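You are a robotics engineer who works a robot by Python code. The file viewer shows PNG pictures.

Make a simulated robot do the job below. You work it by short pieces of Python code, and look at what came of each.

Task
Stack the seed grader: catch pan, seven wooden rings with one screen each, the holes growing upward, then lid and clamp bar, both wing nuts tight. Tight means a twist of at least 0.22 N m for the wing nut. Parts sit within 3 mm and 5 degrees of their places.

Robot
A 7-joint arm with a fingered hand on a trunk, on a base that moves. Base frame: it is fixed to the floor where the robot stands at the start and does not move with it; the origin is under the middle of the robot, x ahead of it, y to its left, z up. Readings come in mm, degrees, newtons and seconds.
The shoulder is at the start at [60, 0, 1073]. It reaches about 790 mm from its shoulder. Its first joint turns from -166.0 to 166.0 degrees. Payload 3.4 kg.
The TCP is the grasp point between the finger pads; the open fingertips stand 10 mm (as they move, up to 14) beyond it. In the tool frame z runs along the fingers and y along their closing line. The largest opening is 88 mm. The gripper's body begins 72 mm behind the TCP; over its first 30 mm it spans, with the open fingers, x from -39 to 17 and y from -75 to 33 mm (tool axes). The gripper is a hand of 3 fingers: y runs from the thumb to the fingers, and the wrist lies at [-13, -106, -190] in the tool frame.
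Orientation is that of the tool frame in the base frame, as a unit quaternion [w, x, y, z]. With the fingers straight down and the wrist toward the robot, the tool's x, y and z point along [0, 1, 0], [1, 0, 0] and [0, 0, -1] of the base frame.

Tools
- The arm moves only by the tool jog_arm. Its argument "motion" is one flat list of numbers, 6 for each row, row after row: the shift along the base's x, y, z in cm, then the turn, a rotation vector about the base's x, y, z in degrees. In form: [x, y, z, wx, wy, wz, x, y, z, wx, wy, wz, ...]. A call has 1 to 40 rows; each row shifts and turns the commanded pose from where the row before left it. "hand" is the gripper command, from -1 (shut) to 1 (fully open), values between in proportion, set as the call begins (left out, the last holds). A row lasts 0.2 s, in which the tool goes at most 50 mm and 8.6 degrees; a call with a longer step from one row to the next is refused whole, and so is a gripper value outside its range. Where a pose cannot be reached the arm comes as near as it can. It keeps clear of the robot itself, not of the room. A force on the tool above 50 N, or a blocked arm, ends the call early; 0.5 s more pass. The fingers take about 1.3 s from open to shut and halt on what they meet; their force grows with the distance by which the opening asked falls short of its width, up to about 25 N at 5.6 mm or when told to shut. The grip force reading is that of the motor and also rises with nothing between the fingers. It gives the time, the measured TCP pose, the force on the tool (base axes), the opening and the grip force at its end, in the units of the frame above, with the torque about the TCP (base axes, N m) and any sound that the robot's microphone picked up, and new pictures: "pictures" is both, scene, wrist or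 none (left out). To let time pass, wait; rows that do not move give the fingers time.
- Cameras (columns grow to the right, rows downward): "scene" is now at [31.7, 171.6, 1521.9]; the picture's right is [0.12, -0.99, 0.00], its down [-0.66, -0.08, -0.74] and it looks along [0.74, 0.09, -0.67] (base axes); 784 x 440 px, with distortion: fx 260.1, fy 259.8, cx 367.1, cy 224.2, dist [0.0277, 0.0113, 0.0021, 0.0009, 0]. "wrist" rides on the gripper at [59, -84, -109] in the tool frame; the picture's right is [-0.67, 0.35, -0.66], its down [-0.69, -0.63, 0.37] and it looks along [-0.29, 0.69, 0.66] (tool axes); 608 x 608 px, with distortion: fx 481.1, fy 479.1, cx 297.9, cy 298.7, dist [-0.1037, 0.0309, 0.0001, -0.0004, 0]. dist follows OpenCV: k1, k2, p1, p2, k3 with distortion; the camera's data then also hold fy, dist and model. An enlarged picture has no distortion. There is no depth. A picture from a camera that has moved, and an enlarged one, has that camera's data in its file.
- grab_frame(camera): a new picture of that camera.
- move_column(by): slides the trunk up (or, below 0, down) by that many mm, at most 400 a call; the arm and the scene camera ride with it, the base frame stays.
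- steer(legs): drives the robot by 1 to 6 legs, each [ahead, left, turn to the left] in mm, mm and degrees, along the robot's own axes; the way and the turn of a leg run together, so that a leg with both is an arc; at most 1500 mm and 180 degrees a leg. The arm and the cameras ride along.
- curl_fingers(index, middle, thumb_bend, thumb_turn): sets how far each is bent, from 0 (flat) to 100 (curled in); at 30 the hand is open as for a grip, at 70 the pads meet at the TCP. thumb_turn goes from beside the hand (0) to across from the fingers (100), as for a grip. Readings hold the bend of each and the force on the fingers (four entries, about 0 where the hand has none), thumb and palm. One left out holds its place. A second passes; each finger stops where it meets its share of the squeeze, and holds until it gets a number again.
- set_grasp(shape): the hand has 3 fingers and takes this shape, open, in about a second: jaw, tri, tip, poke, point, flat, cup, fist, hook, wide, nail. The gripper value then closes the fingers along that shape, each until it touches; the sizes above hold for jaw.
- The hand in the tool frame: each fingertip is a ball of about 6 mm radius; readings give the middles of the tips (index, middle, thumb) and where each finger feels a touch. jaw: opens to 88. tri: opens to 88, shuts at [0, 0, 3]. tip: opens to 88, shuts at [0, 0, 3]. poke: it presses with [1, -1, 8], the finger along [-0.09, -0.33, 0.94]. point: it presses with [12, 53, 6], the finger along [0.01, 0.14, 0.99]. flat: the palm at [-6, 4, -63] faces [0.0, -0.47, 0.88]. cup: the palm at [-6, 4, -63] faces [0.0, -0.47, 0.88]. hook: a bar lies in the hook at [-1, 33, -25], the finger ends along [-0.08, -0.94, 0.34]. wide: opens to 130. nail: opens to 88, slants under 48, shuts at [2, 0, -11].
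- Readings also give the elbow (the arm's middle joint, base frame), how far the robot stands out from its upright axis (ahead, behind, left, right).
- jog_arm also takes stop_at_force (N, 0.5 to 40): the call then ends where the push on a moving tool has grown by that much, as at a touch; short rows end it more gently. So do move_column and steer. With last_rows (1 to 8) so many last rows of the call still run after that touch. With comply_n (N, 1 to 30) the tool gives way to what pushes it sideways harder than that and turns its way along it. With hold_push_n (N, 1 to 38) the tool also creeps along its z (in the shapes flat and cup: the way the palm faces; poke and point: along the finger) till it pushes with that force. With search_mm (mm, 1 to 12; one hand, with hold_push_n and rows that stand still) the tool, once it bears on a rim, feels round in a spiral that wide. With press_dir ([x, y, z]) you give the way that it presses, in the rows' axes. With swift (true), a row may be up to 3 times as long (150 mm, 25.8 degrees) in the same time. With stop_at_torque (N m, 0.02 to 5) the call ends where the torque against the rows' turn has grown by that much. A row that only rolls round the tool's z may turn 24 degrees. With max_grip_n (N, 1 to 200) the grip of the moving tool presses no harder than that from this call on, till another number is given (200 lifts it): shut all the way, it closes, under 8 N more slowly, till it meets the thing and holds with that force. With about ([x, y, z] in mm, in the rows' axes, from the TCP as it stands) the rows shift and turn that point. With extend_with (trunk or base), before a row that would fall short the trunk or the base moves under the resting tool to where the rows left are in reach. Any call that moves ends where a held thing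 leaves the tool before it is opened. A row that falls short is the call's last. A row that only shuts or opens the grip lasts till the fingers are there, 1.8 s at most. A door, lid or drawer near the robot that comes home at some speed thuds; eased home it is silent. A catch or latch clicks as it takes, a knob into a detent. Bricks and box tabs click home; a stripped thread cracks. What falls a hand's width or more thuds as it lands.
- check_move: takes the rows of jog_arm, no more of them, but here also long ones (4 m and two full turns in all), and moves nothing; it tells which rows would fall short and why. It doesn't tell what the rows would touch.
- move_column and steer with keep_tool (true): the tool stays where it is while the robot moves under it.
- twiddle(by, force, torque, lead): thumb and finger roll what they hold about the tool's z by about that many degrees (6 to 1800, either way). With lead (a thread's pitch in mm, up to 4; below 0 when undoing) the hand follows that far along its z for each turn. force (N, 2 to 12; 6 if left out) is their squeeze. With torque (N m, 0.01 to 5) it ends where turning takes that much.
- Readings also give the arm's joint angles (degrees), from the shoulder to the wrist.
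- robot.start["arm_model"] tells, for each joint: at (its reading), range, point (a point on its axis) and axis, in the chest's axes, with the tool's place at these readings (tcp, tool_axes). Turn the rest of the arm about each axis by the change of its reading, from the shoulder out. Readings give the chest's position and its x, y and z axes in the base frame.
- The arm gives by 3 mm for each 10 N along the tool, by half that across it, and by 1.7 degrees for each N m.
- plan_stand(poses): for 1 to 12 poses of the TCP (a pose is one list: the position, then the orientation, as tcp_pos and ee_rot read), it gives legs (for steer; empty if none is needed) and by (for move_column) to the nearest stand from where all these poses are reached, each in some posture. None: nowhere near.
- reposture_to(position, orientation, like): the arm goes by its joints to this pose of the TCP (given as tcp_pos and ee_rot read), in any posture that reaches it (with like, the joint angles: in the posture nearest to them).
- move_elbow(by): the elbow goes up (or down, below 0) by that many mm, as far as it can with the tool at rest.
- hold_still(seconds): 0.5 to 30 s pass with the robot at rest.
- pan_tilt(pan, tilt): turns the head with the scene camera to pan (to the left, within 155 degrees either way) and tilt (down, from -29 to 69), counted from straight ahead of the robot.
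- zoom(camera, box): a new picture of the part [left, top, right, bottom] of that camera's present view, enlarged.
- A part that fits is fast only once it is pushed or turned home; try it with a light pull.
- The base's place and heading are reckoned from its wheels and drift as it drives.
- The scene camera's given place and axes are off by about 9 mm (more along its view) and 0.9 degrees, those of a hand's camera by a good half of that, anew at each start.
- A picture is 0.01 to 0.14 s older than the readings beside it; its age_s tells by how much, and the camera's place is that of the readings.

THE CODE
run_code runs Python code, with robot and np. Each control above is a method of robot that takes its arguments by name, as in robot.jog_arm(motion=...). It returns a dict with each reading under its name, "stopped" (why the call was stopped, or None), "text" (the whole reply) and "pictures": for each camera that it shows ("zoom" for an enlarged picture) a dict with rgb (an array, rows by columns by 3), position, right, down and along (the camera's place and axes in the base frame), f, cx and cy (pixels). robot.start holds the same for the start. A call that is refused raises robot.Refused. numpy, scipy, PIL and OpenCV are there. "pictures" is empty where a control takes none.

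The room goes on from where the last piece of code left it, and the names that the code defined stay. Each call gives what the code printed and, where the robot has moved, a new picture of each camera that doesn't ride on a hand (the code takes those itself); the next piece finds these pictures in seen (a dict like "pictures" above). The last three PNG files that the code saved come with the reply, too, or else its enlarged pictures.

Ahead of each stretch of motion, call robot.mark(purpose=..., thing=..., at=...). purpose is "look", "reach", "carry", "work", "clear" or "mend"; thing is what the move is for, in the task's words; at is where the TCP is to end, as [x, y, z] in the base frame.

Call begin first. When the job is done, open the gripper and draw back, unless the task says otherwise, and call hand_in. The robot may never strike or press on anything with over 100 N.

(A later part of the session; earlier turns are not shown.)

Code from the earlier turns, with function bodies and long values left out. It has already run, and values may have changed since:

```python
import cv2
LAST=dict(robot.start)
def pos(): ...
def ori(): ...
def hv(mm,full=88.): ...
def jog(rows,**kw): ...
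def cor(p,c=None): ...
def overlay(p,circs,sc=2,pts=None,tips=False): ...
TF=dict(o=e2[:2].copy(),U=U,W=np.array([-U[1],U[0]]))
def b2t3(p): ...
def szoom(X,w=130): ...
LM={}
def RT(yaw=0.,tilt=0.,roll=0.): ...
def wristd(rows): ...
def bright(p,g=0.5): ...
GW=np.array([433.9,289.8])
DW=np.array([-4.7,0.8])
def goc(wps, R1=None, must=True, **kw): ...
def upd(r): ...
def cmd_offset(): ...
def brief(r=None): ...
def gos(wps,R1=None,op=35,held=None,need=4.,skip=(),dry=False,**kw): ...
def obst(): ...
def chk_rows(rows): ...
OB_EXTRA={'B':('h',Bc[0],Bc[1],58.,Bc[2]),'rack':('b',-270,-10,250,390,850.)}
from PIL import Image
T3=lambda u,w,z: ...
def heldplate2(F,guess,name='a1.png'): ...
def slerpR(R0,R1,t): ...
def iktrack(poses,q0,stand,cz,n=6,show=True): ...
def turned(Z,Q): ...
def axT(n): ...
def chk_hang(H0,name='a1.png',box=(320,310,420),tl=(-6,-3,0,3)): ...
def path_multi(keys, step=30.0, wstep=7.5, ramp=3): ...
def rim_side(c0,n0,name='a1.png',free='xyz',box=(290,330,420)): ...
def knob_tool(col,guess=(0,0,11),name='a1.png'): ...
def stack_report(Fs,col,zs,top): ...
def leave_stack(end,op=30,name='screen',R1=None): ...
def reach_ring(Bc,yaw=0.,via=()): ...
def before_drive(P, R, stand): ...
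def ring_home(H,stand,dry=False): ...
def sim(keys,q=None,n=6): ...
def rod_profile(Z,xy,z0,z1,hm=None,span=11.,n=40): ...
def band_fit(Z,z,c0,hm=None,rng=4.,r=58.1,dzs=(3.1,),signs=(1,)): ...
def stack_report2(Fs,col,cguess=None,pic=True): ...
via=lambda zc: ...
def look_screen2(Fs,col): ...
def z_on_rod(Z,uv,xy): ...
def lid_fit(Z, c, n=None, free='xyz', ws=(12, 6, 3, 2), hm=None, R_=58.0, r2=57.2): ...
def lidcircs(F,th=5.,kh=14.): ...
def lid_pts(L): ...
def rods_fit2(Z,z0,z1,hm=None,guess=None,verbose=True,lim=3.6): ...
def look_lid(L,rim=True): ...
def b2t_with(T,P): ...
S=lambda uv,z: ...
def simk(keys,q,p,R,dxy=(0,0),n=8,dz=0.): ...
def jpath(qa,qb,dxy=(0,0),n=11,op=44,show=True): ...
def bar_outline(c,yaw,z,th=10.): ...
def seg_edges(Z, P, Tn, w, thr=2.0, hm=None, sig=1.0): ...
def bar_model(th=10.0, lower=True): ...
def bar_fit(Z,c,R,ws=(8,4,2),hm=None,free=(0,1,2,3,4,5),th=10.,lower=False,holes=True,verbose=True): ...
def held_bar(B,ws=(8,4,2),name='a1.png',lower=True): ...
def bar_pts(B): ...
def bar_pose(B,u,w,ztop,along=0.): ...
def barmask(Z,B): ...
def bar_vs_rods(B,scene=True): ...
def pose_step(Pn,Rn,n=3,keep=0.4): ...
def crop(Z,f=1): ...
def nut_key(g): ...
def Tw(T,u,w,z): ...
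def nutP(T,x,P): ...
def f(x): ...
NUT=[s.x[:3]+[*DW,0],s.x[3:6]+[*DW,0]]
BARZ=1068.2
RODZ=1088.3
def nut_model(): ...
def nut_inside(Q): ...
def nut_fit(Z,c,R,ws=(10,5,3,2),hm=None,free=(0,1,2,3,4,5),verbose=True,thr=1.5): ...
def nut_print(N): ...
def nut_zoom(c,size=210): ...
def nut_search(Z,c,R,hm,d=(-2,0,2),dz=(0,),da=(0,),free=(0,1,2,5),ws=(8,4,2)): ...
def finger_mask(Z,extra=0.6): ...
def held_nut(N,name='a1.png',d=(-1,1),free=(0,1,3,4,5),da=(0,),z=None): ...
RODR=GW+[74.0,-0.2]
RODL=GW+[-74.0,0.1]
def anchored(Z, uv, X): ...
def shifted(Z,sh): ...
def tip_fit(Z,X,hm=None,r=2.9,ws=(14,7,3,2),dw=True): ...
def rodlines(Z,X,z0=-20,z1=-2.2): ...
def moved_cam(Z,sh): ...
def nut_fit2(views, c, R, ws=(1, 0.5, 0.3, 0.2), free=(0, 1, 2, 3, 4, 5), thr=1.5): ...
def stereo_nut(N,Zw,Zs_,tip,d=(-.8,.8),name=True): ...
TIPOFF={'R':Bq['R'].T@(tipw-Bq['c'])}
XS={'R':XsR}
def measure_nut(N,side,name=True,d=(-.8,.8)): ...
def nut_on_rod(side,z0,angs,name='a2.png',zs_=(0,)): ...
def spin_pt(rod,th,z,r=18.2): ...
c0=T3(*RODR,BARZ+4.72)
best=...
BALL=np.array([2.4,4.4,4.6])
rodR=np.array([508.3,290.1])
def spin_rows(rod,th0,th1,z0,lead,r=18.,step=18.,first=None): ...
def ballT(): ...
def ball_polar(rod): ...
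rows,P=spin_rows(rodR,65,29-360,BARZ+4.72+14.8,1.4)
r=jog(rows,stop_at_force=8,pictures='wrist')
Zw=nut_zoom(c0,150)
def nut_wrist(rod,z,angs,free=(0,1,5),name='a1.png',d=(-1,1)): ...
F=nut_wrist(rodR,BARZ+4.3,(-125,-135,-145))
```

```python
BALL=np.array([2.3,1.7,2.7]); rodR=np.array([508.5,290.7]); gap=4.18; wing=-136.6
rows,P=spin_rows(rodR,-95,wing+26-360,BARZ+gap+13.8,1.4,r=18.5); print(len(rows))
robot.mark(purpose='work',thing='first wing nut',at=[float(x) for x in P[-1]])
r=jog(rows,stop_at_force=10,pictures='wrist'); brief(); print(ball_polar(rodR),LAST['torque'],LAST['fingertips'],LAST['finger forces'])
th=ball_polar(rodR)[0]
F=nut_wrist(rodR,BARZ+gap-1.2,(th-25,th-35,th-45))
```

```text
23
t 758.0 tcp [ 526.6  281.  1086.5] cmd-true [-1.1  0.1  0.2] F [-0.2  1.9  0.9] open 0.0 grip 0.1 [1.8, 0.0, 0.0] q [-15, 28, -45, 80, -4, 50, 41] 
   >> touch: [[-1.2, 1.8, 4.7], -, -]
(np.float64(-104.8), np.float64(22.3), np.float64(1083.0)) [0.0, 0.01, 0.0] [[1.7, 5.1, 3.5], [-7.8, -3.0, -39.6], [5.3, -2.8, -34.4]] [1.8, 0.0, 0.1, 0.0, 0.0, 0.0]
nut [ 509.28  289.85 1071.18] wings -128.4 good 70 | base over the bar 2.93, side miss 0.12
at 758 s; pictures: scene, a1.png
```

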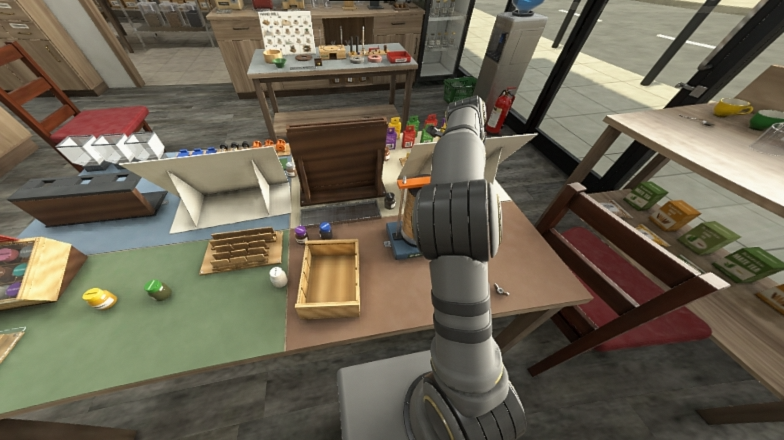

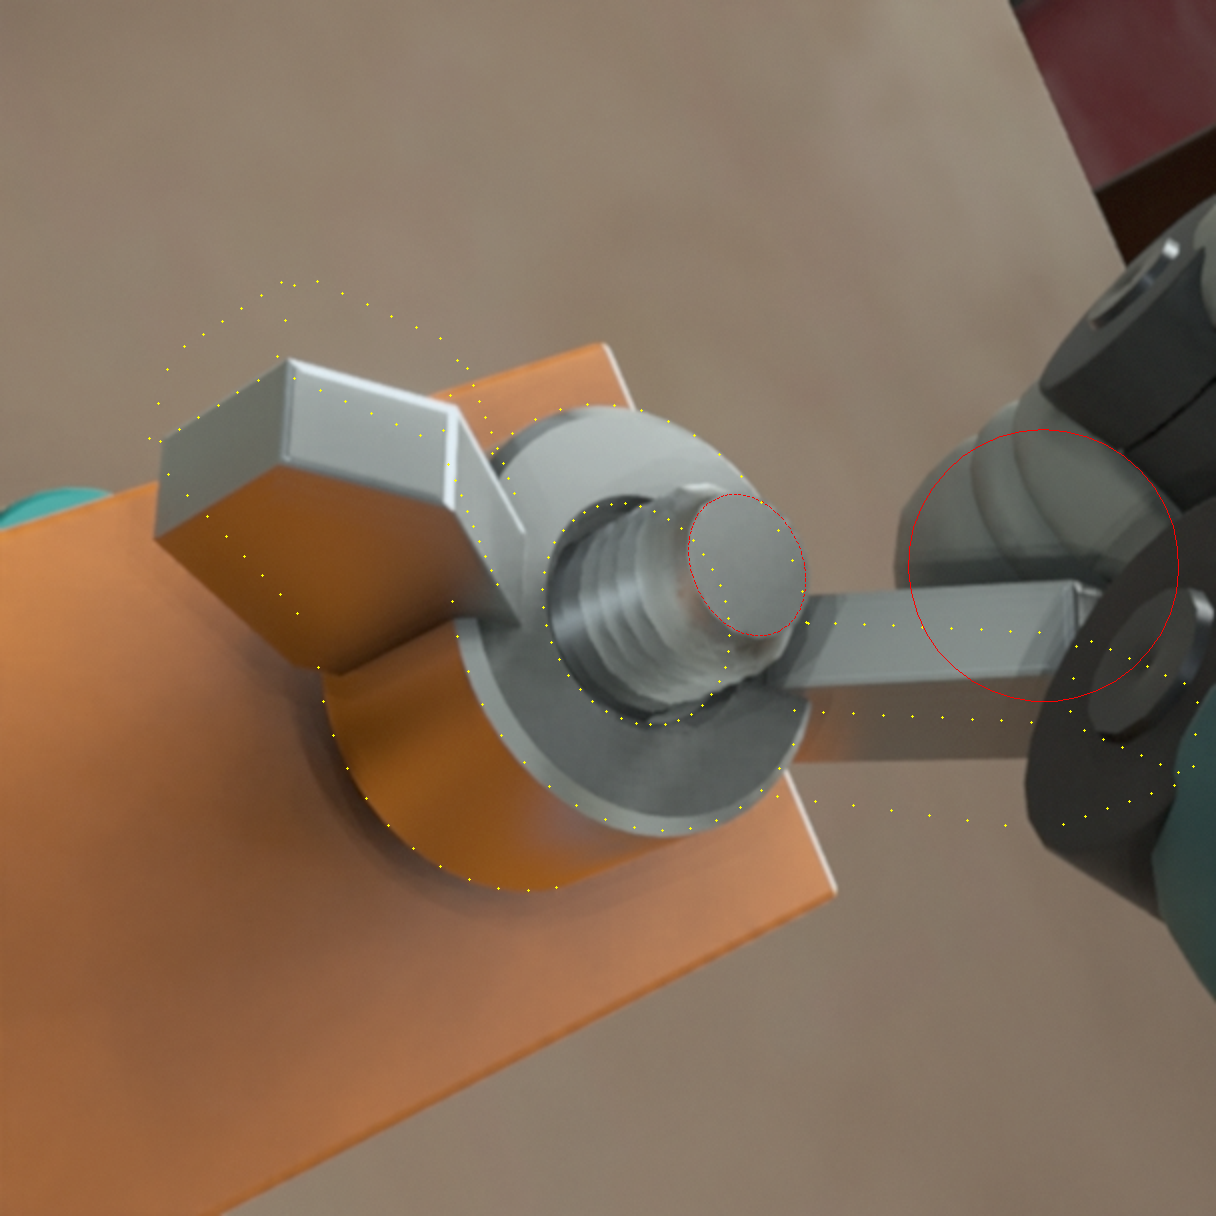

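```python
BALL=np.array([2.1,3.3,3.2]); gap=2.93
rows,P=spin_rows(rodR,-112,-112-720,BARZ+gap+13.8,1.25,r=17.8,step=19.5); print(len(rows))
robot.mark(purpose='work',thing='first wing nut',at=[float(x) for x in P[-1]])
r=jog(rows,stop_at_force=10,pictures='wrist'); brief(); print(ball_polar(rodR),LAST['torque'],LAST['fingertips'],LAST['finger forces'])
th=ball_polar(rodR)[0]
F=nut_wrist(rodR,BARZ+gap-2.5,(th-10,th-18,th-26,th-35,th-45))
```

```text
38
t 767.7 tcp [ 525.2  279.8 1084.5] cmd-true [-1.9  0.5 -0. ] F [0.5 2.  0.6] open 0.0 grip 0.1 [1.6, 0.0, 0.1] q [-15, 27, -44, 81, -5, 49, 42] 
   >> touch: [[-0.9, 1.6, 4.4], -, -]
(np.float64(-107.0), np.float64(22.8), np.float64(1080.4)) [-0.02, 0.0, 0.0] [[1.0, 6.6, 4.1], [-7.8, -3.0, -39.6], [5.3, -2.8, -34.4]] [1.6, 0.0, 0.0, 0.1, 0.1, 0.0]
nut [ 509.94  290.83 1068.63] wings -126.4 good 97 | base over the bar 4.48, side miss 0.89
at 768 s; pictures: scene, a1.png
```

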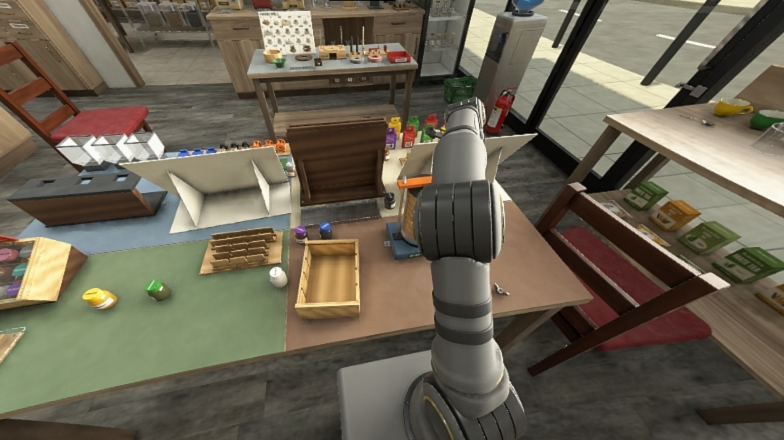

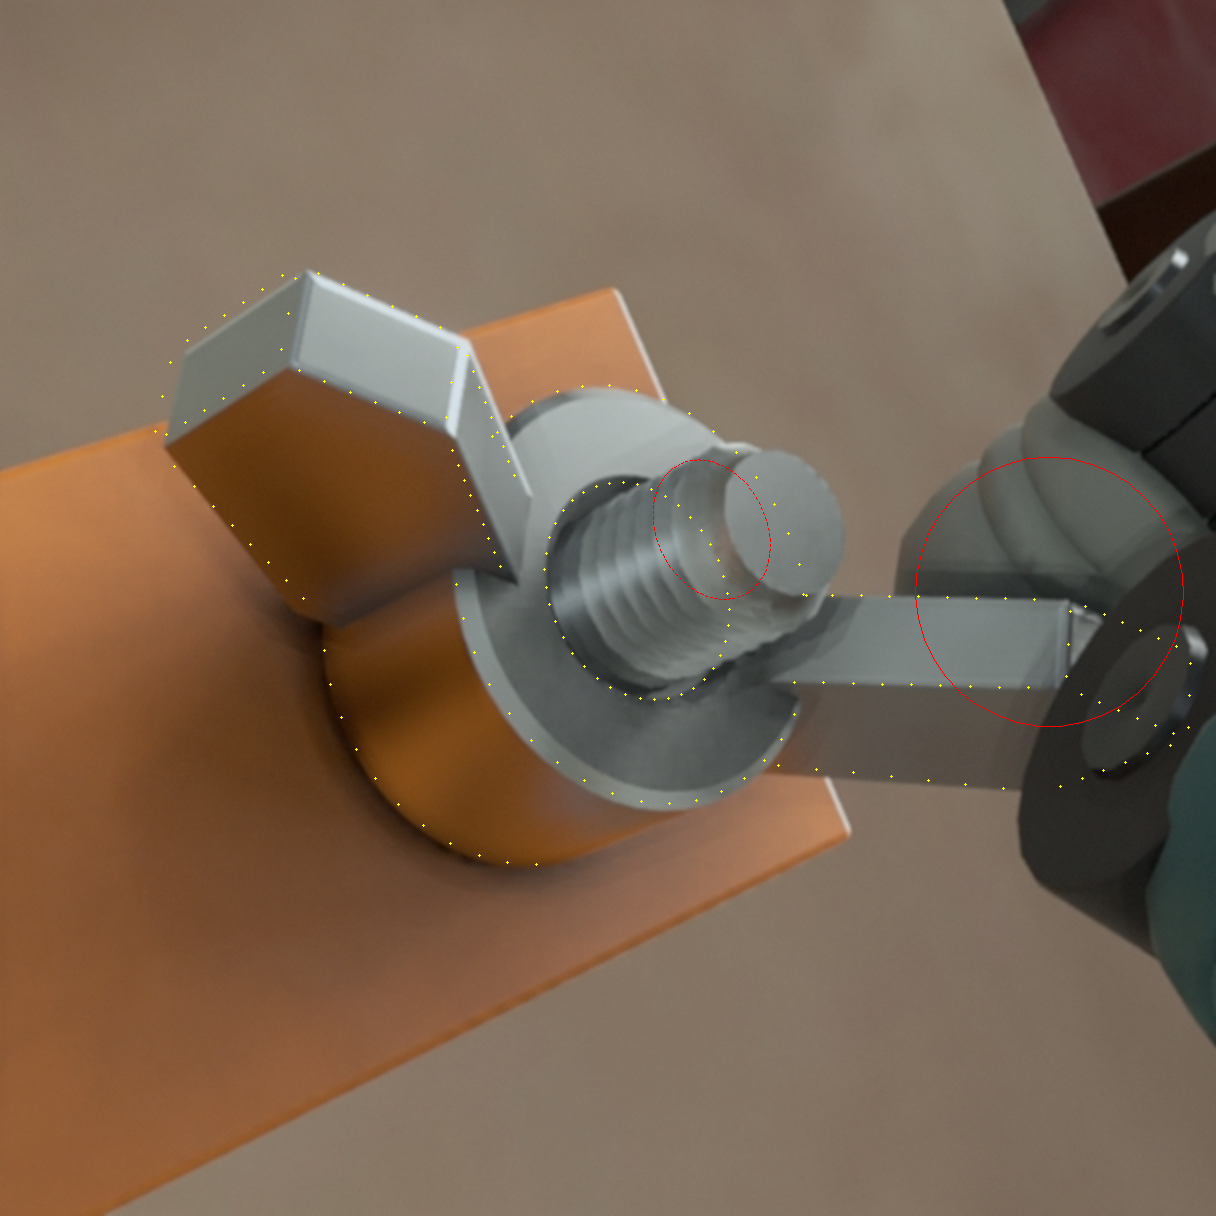

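```python
def nut_wrist(rod,z,angs,free=(0,1,5),name='a1.png',d=(-1,1)):
    c=T3(*rod,z); Zw=nut_zoom(c,170); best=None
    for t in angs:
      for a in d:
        for b in d:
          try: F=nut_fit2([(Zw,None)],c+[a,b,0],RT(t-90),free=free)
          except Exception: continue
          if best is None or F['score']>best['score']: best=F
    F=best; F['Z']=Zw
    X,o=tip_fit(Zw,np.r_[F['c'][:2],RODZ],ws=(20,10,5,3,2),r=2.95)
    pc=cor(Zw); v=X-pc['position']; s=((F['c'][:2]-pc['position'][:2])@v[:2])/(v[:2]@v[:2]); Xt=pc['position']+s*v
    F['gap']=20.1-(Xt[2]-F['c'][2])
    print('nut',b2t3(F['c']).round(2),'wings %.1f'%F['ang'],'good',F['score'],'| base over the bar %.2f, side miss %.2f'%(F['gap'],np.linalg.norm(Xt[:2]-F['c'][:2])))
    if name: overlay(bright(Zw,.8),[(X,2.95)],pts=F['models'][0],tips=True).save(name)
    return F
F=nut_wrist(rodR,BARZ+.4,(-126,))
Zs=szoom(T3(*RODL,1075)-T3(*DW,0)+T3(0,0,0),70); Image.fromarray(Zs['rgb']).save('a2.png')
```

```text
nut [ 510.36  290.65 1068.6 ] wings -126.1 good 101 | base over the bar 0.88, side miss 0.10
at 768 s; pictures: a1.png, a2.png
```

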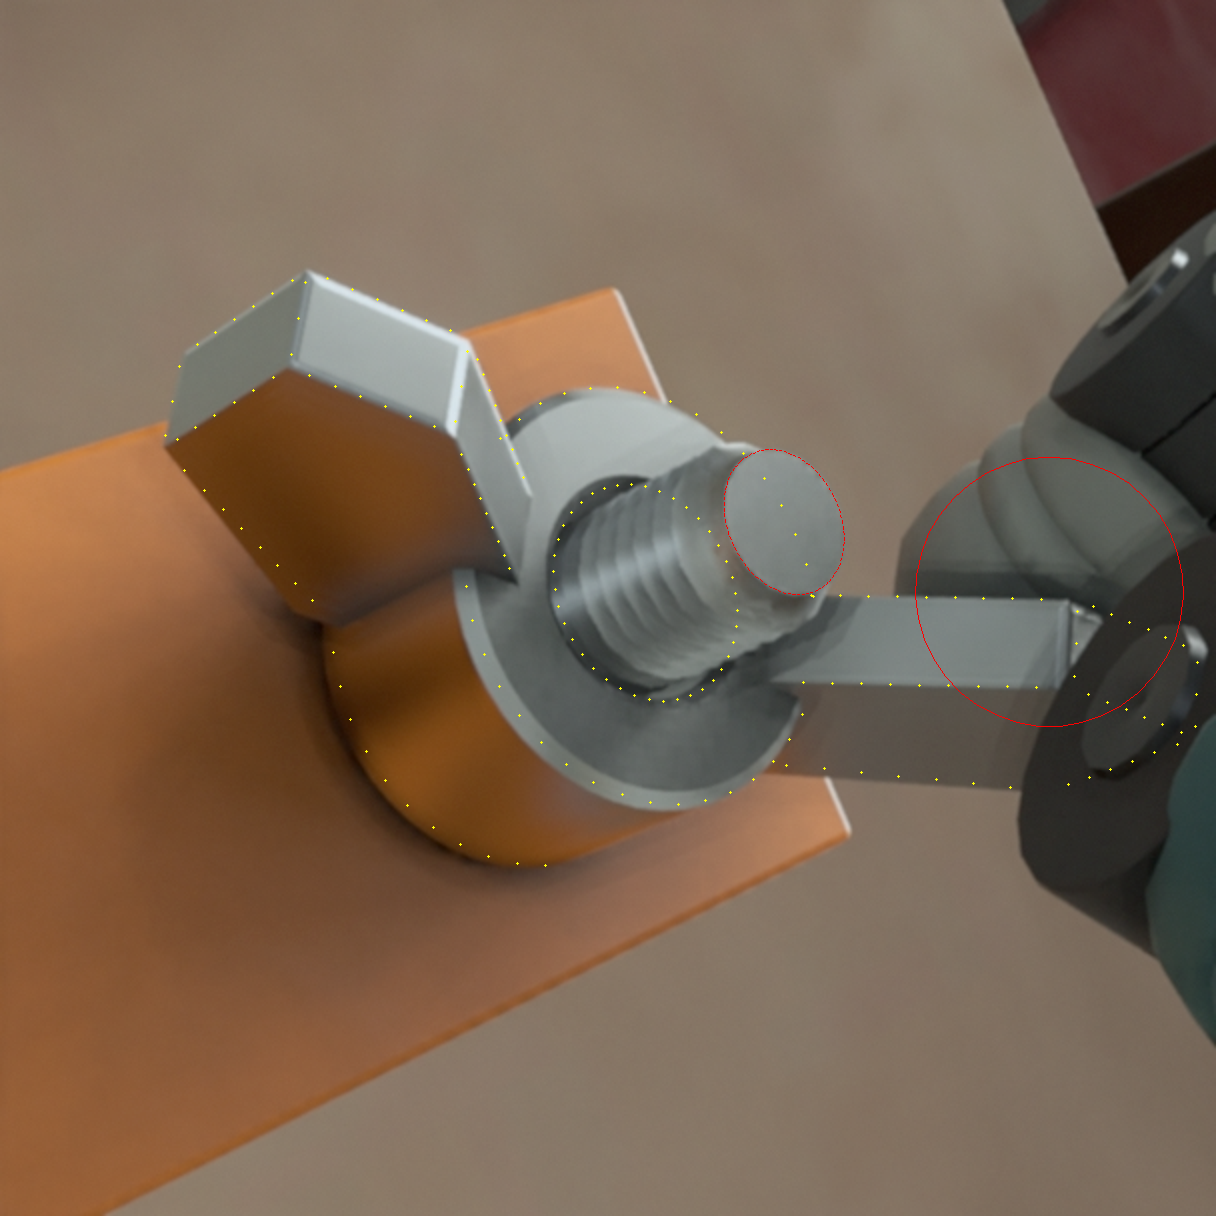

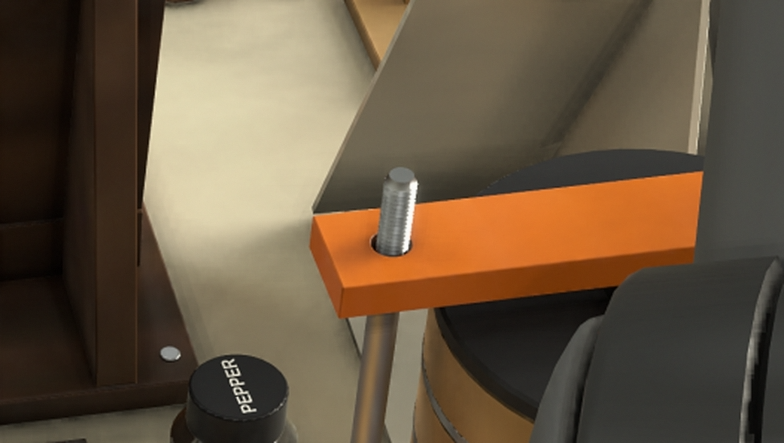

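```python
print(b2t3(XS['R']),DW,NUT)
XL=T3(RODL[0]-DW[0],RODL[1]-DW[1],RODZ)
Zs=szoom(XL+[0,0,-12],50)
X,o=tip_fit(Zs,XL,ws=(20,10,5,3,2),r=2.95); print(b2t3(X))
overlay(Zs,[(X,2.95)]).save('a1.png')
Z2=szoom(T3(NUT[1][0]-DW[0],NUT[1][1]-DW[1],805),50); Image.fromarray(Z2['rgb']).save('a2.png')
```

```text
[ 512.7   289.01 1088.3 ] [-4.7  0.8] [array([580.83, 135.59,  -6.71]), array([617.07,  59.78,  29.81])]
[ 364.81  289.18 1088.3 ]
at 768 s; pictures: a1.png, a2.png
```

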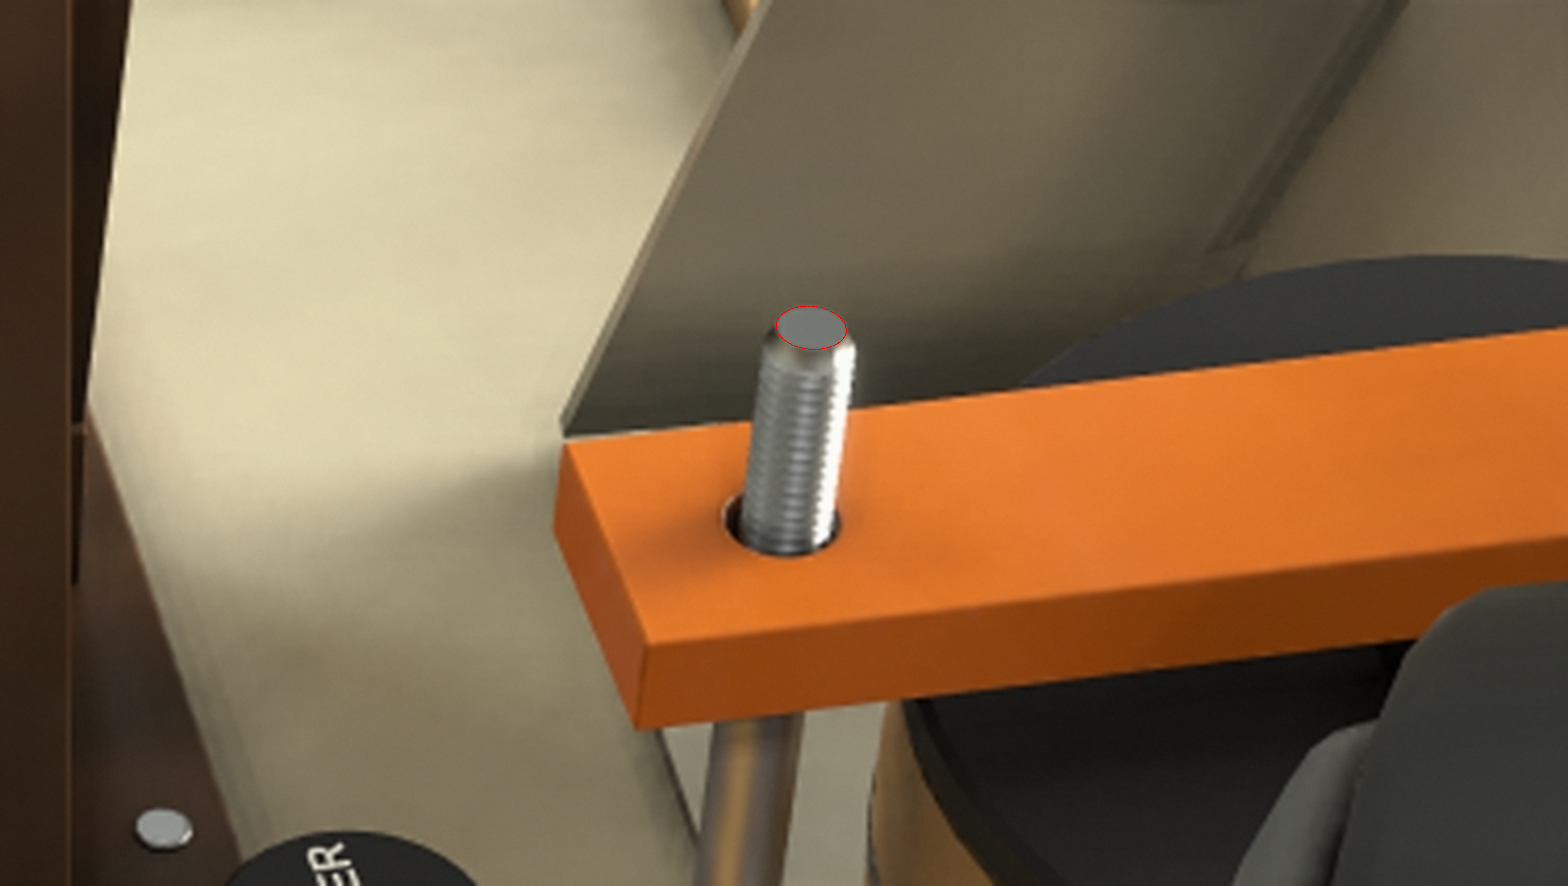

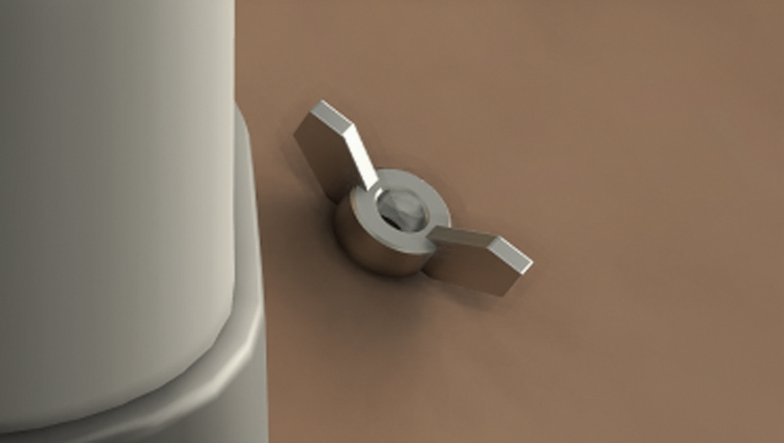

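```python
XS['L']=X.copy()
Zs=szoom(XL+[0,0,-20]+np.r_[15*TF['U'],0],70)
hsv=cv2.cvtColor(Zs['rgb'],cv2.COLOR_RGB2HSV); org=((hsv[...,0]<16)&(hsv[...,1]>150)).astype(np.uint8)
hm=~(cv2.dilate(org,np.ones((15,15),np.uint8))>0)
Bs=bar_fit(Zs,T3(GW[0]-DW[0],GW[1]-DW[1],BARZ),RT(0),ws=(14,8,4,2),hm=hm,free=(0,1,5),holes=False)
X2,_=tip_fit(Zs,X,ws=(6,3,2),r=2.95)
TIPOFF['L']=Bs['R'].T@(X2-Bs['c']); print(TIPOFF,b2t3(X2))
overlay(Zs,[(X2,2.95)],pts=Bs['model']).save('a1.png')
Z2=szoom(T3(NUT[1][0]-DW[0],NUT[1][1]-DW[1],808),50)
best=None
for a in (-2,0,2):
  for b in (-2,0,2):
    F2=nut_fit2([(Z2,None)],T3(NUT[1][0]-DW[0]+a,NUT[1][1]-DW[1]+b,800.5),RT(29.8-90),ws=(1.5,.9,.5,.3),free=(0,1,5))
    if best is None or F2['score']>best['score']: best=F2
print(b2t3(best['c'])[:2]+DW,best['ang'],best['score']); overlay(Z2,[],pts=best['models'][0]).save('a2.png')
print(list(LM.keys())[-12:]); print({k:v for k,v in obst().items()})
```

```text
bar: tool [ 51.36 -70.09  16.64] turn in tool [ -0.16  -0.18 -59.96] | table [ 438.69  288.92 1068.2 ] along -179.82 lean u,w [0. 0.] th 10.0 med 0.25 px inl 1.00 N 53
{'R': array([-75.02,   1.01, -20.1 ]), 'L': array([ 73.86,   0.56, -20.1 ])} [ 364.83  289.25 1088.3 ]
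[617.42  59.6 ] 30.1177312121603 101
['fennel', 'oregano', 'turmeric', 'salt', 'k1', 'pepper', 'boxc', 'basec', 'sheetc', 'nut2']
{'stack': ('c', np.float64(433.9), np.float64(289.8), 58.0, 1043.0), 'rodL': ('c', np.float64(359.9), np.float64(289.8), 4.0, 1089.0), 'rodR': ('c', np.float64(507.9), np.float64(289.8), 4.0, 1089.0), 'gbase': ('b', 341, 527, 220, 360, 835.0), 'box': ('b', 50, 226.5, 55, 271.8, 879.0), 'salt': ('c', -27, 206, 22, 860.0), 'oregano': ('c', -358, 225, 22, 860.0), 'turmeric': ('c', -498, 227, 25, 860.0), 'fennel': ('c', 619, 320, 22, 860.0), 'rack': ('b', -270, -10, 250, 390, 850.0), 'table': ('b', -900, 860, 0.0, 900, 800.5), 'poppy': ('c', 126, 358, 22, 860.0), 'tray': ('b', 0, 336, 408, 500, 825.0), 'knob': ('c', np.float64(433.9), np.float64(289.8), 16.0, 1057.0), 'bar': ('b', np.float64(343.9), np.float64(523.9), np.float64(275.8), np.float64(303.8), 1068.2)}
at 768 s; pictures: a1.png, a2.png
```

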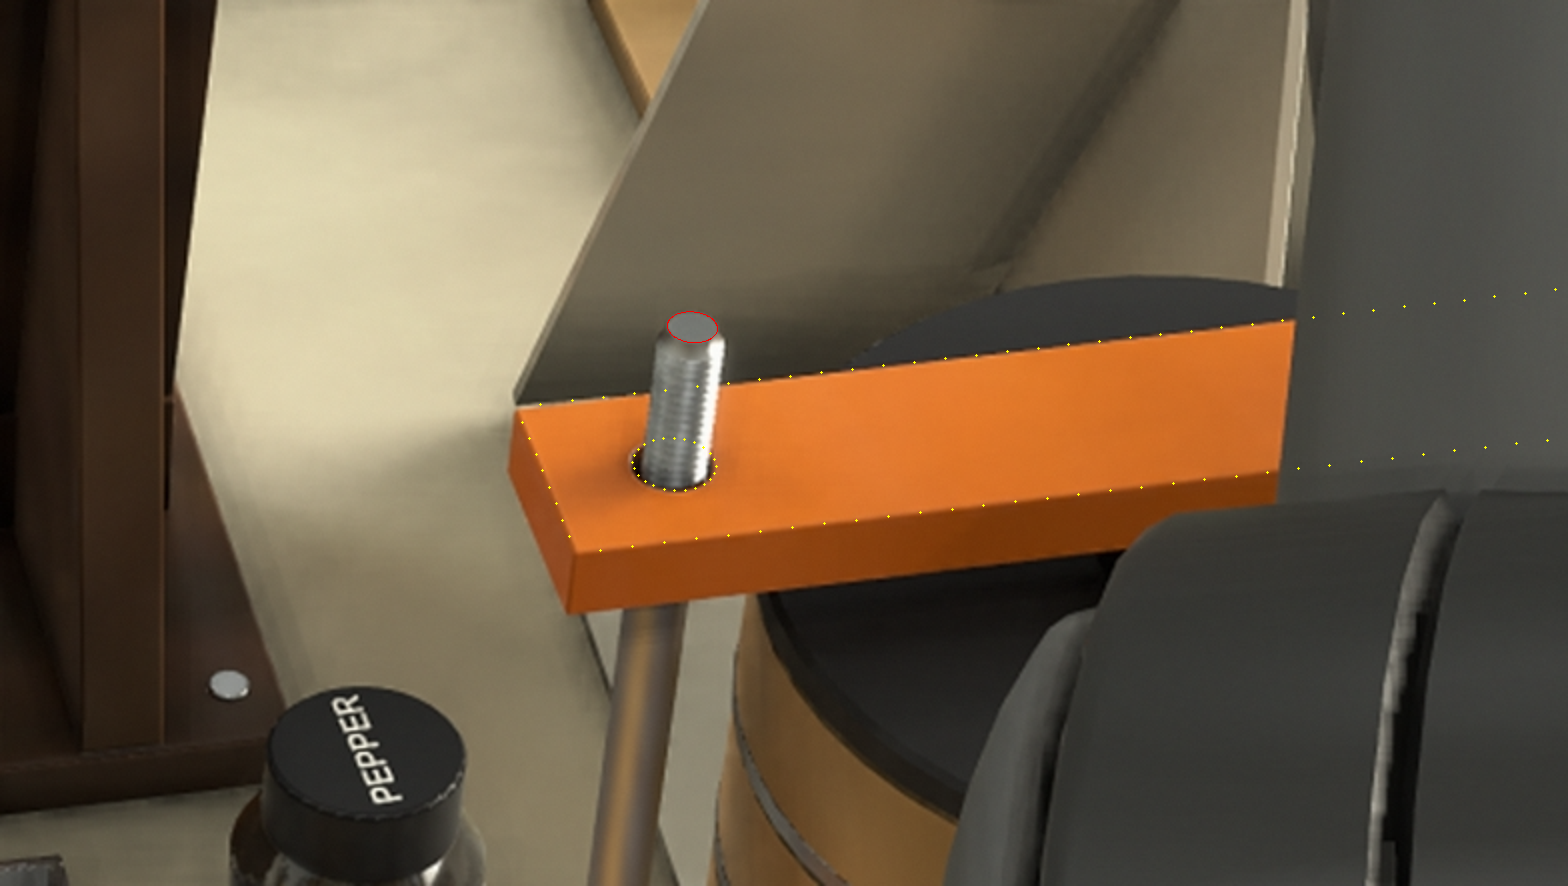

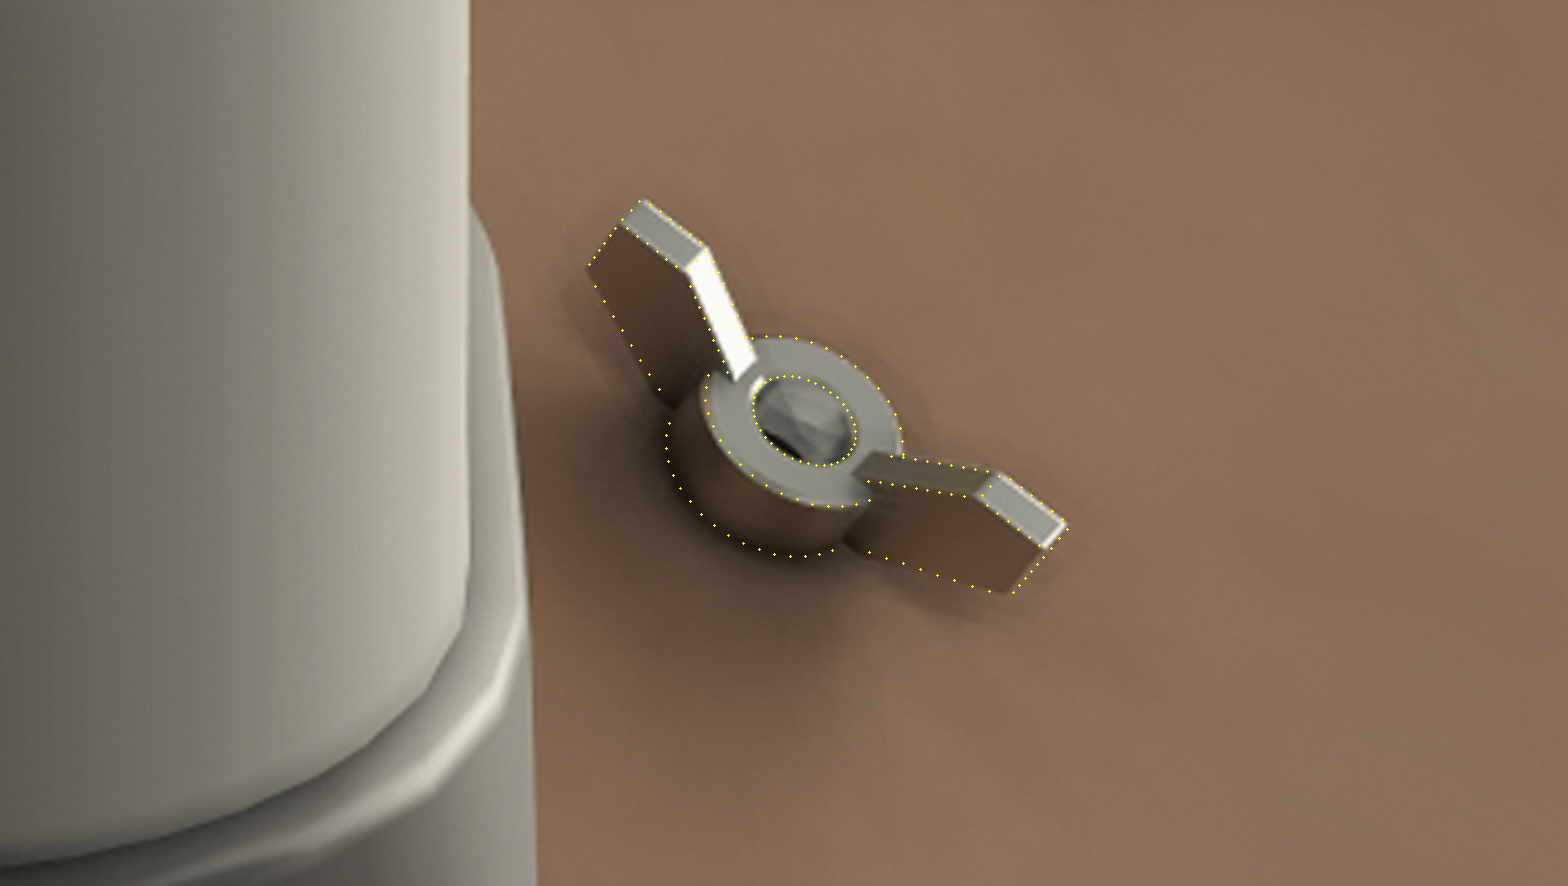

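```python
TIPOFF['L']=np.array([73.3,0.6,-20.1]); LM.pop('nut2',None)
OB_EXTRA['nutR']=('c',508.5,290.3,22.,1088.)
p=b2t3(pos()+cmd_offset())
robot.mark(purpose='clear',thing='first wing nut',at=[float(x) for x in T3(p[0]+8,p[1]+2,1122)])
goc([T3(p[0]+1,p[1]+3,p[2]+5),T3(p[0]+8,p[1]+2,1122)],blend=6); brief()
N2=np.array([617.3,59.7]); Rn=RT(-60.0); hov=T3(*N2,838)-Rn@np.array([0,1.,0])
robot.mark(purpose='reach',thing='second wing nut',at=[float(x) for x in hov+[0,0,-27]])
upd(robot.set_grasp(shape='wide')); brief(); print(LAST['fingertips'])
rows=gos([T3(600,130,1090),hov+[0,0,60],hov],Rn,op=60,dry=True,blend=[90,40])
```

```text
t 769.0 tcp [ 531.3  282.  1122.6] cmd-true [ 0.1  0.3 -0.6] F [-0.9  0.3  0.6] open 0.0 grip 0.0 [0.0, 0.0, 0.1] q [-12, 27, -43, 73, -4, 56, 38] 
t 769.9 tcp [ 531.2  282.1 1122.5] cmd-true [ 0.2  0.2 -0.6] F [-0.1 -1.  -0.3] open 123.1 grip 0.0 [0.0, 0.0, 0.1] q [-12, 27, -43, 73, -4, 56, 39] 
[[2.8, 68.7, -10.0], [-8.8, 64.8, -7.7], [-0.5, -67.6, -9.6]]
clearance (13 rows): nutR 22.9 (row 0, pt 16)
every row is in reach
wrist distance 293.0 493.0
at 770 s; pictures: scene
```

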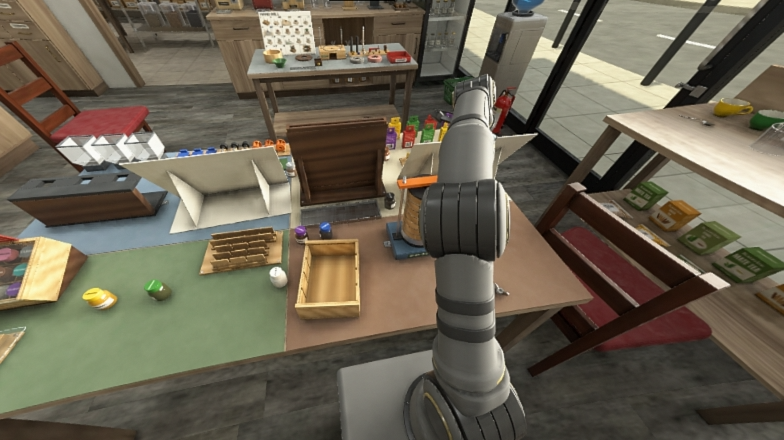

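```python
gos([T3(600,130,1090),hov+[0,0,60],hov],Rn,op=60,blend=[90,40],hand=hv(32,130),post=1); brief(); print(LAST['fingertips'])
c=T3(*N2,800.5); Z=nut_zoom(c); hm=finger_mask(Z)
N=nut_search(Z,c,Rn,hm)
overlay(bright(Z,.8),[],pts=N['model'],tips=True).save('a1.png')
```

```text
clearance (13 rows): nutR 22.9 (row 0, pt 16)
t 773.1 tcp [619.2  59.4 836.6] cmd-true [-2.9 -0.   1.7] F [-0.1 -0.1  1.1] open 30.6 grip 0.0 [0.1, 0.0, 0.0] q [22, 28, -27, 131, -8, -12, 26] 
[[4.9, 21.7, 2.3], [-8.8, 21.6, 2.4], [0.1, -23.5, 2.8]]
nut: tool [ 0.03 -0.66 38.82] turn in tool [-0.12 -0.12  0.6 ] | table [618.5   59.13 797.77] wings 29.6 lean u,w [0. 0.] med 0.53 px, 73 good of 195
at 773 s; pictures: scene, a1.png
```

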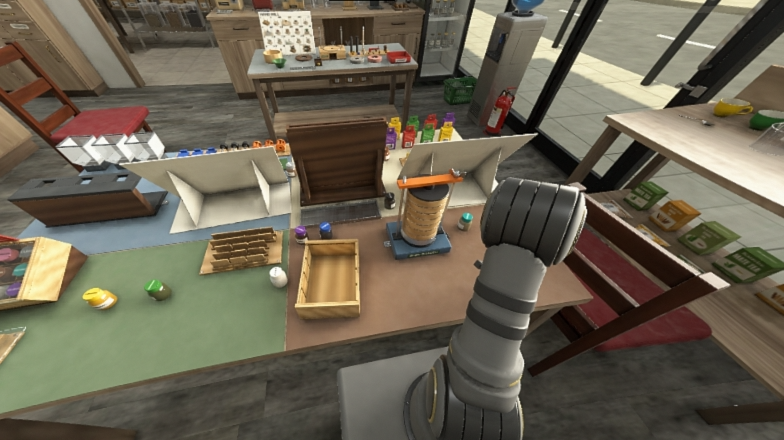

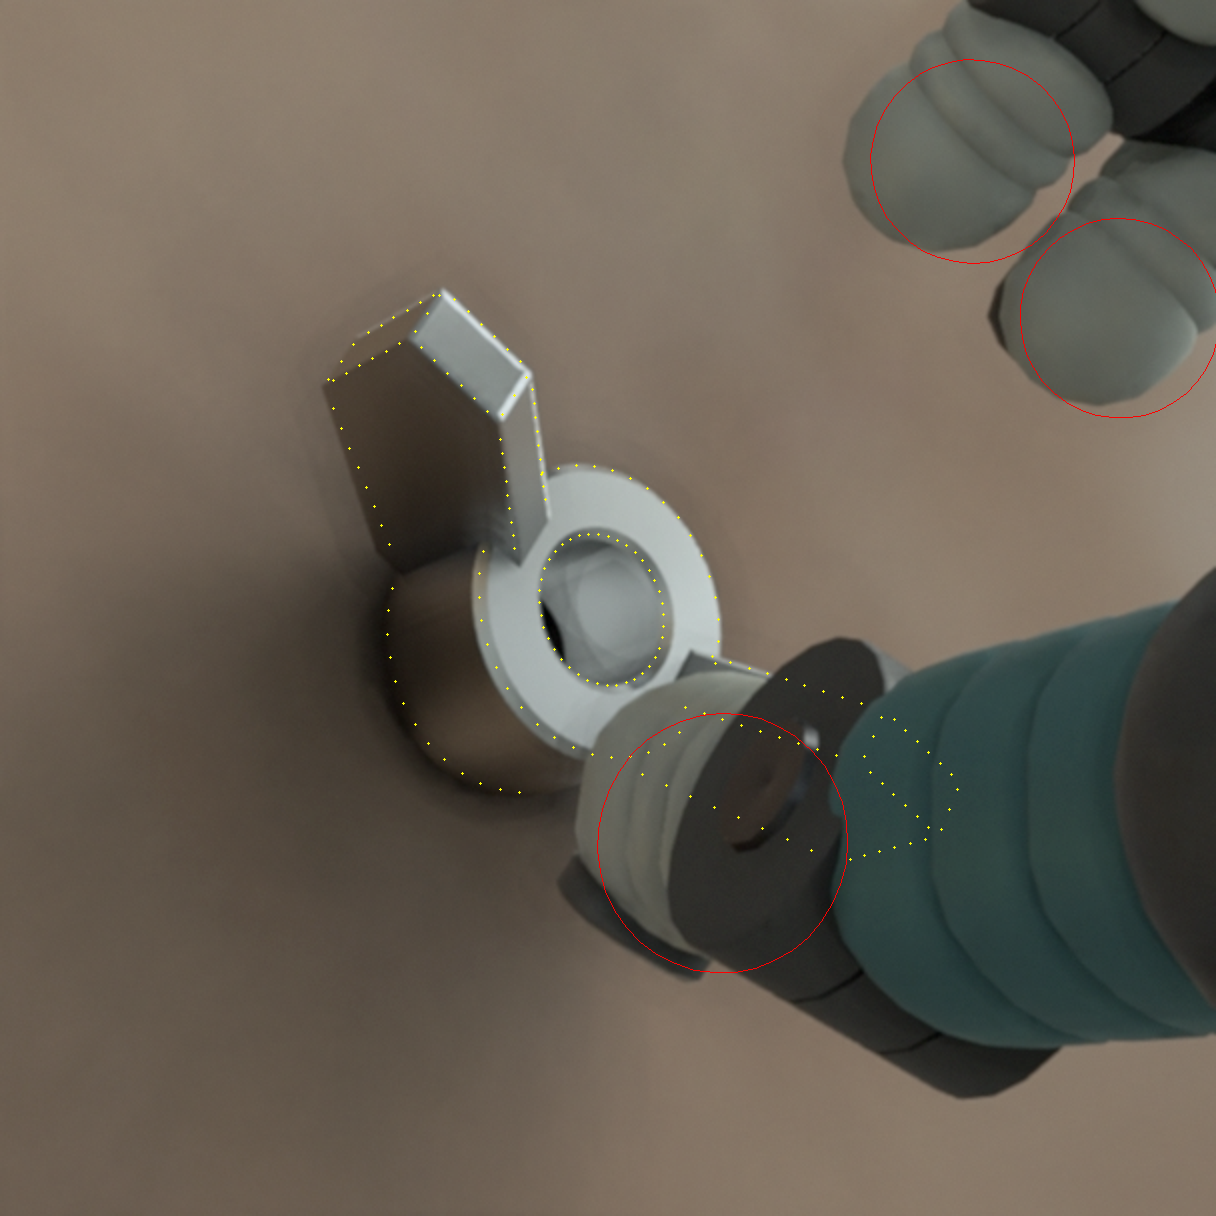

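```python
Fr=nut_on_rod('R',-19.7,(-126,-120,-132),name='a2.png',zs_=(0,.6))
N=nut_search(Z,T3(*N2,800.5),Rn,hm,free=(0,1,5))
tgt=N['c']-Rn@np.array([0,1.,0]); p0=pos()+cmd_offset()
d=tgt-pos()-0.4*cmd_offset(); 
rows=[np.r_[d[0]/20,d[1]/20,-0.7,0,0,0]]*2+[[0,0,-0.5,0,0,0]]*2+[[0,0,-0.2,0,0,0]]*4
r=jog(rows,stop_at_force=2.5); brief(); print(LAST['fingertips'])
c=N['c']; Z=nut_zoom(c); hm=finger_mask(Z)
N=nut_search(Z,c,Rn,hm,d=(-1.5,0,1.5),free=(0,1,5))
overlay(bright(Z,.8),[],pts=N['model'],tips=True).save('a1.png')
```

```text
R nut base 19.37 under the tip (0.73 over the bar), wings -128.6, good 86 of 189
nut: tool [ 0.8  -2.67 36.1 ] turn in tool [-0.12 -0.12  0.55] | table [616.38  58.78 800.5 ] wings 29.6 lean u,w [0. 0.] med 0.50 px, 76 good of 195
t 775.5 tcp [612.8  57.7 811. ] cmd-true [ 1.   0.5 -1.6] F [ 1.  -1.   1.6] open 30.6 grip 0.1 [0.1, 0.1, 1.2] q [22, 34, -26, 131, -6, -17, 27] | stopped
   >> touch: [-, -, [3.0, -26.3, 9.8]] / stopped in row 8
[[4.9, 21.7, 2.3], [-8.8, 21.6, 2.4], [-0.4, -22.1, 3.4]]
nut: tool [-0.34  3.83 10.48] turn in tool [-0.26 -0.12  1.07] | table [616.25  59.38 800.5 ] wings 29.2 lean u,w [0. 0.] med 0.66 px, 84 good of 194
at 776 s; pictures: scene, a2.png, a1.png
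```

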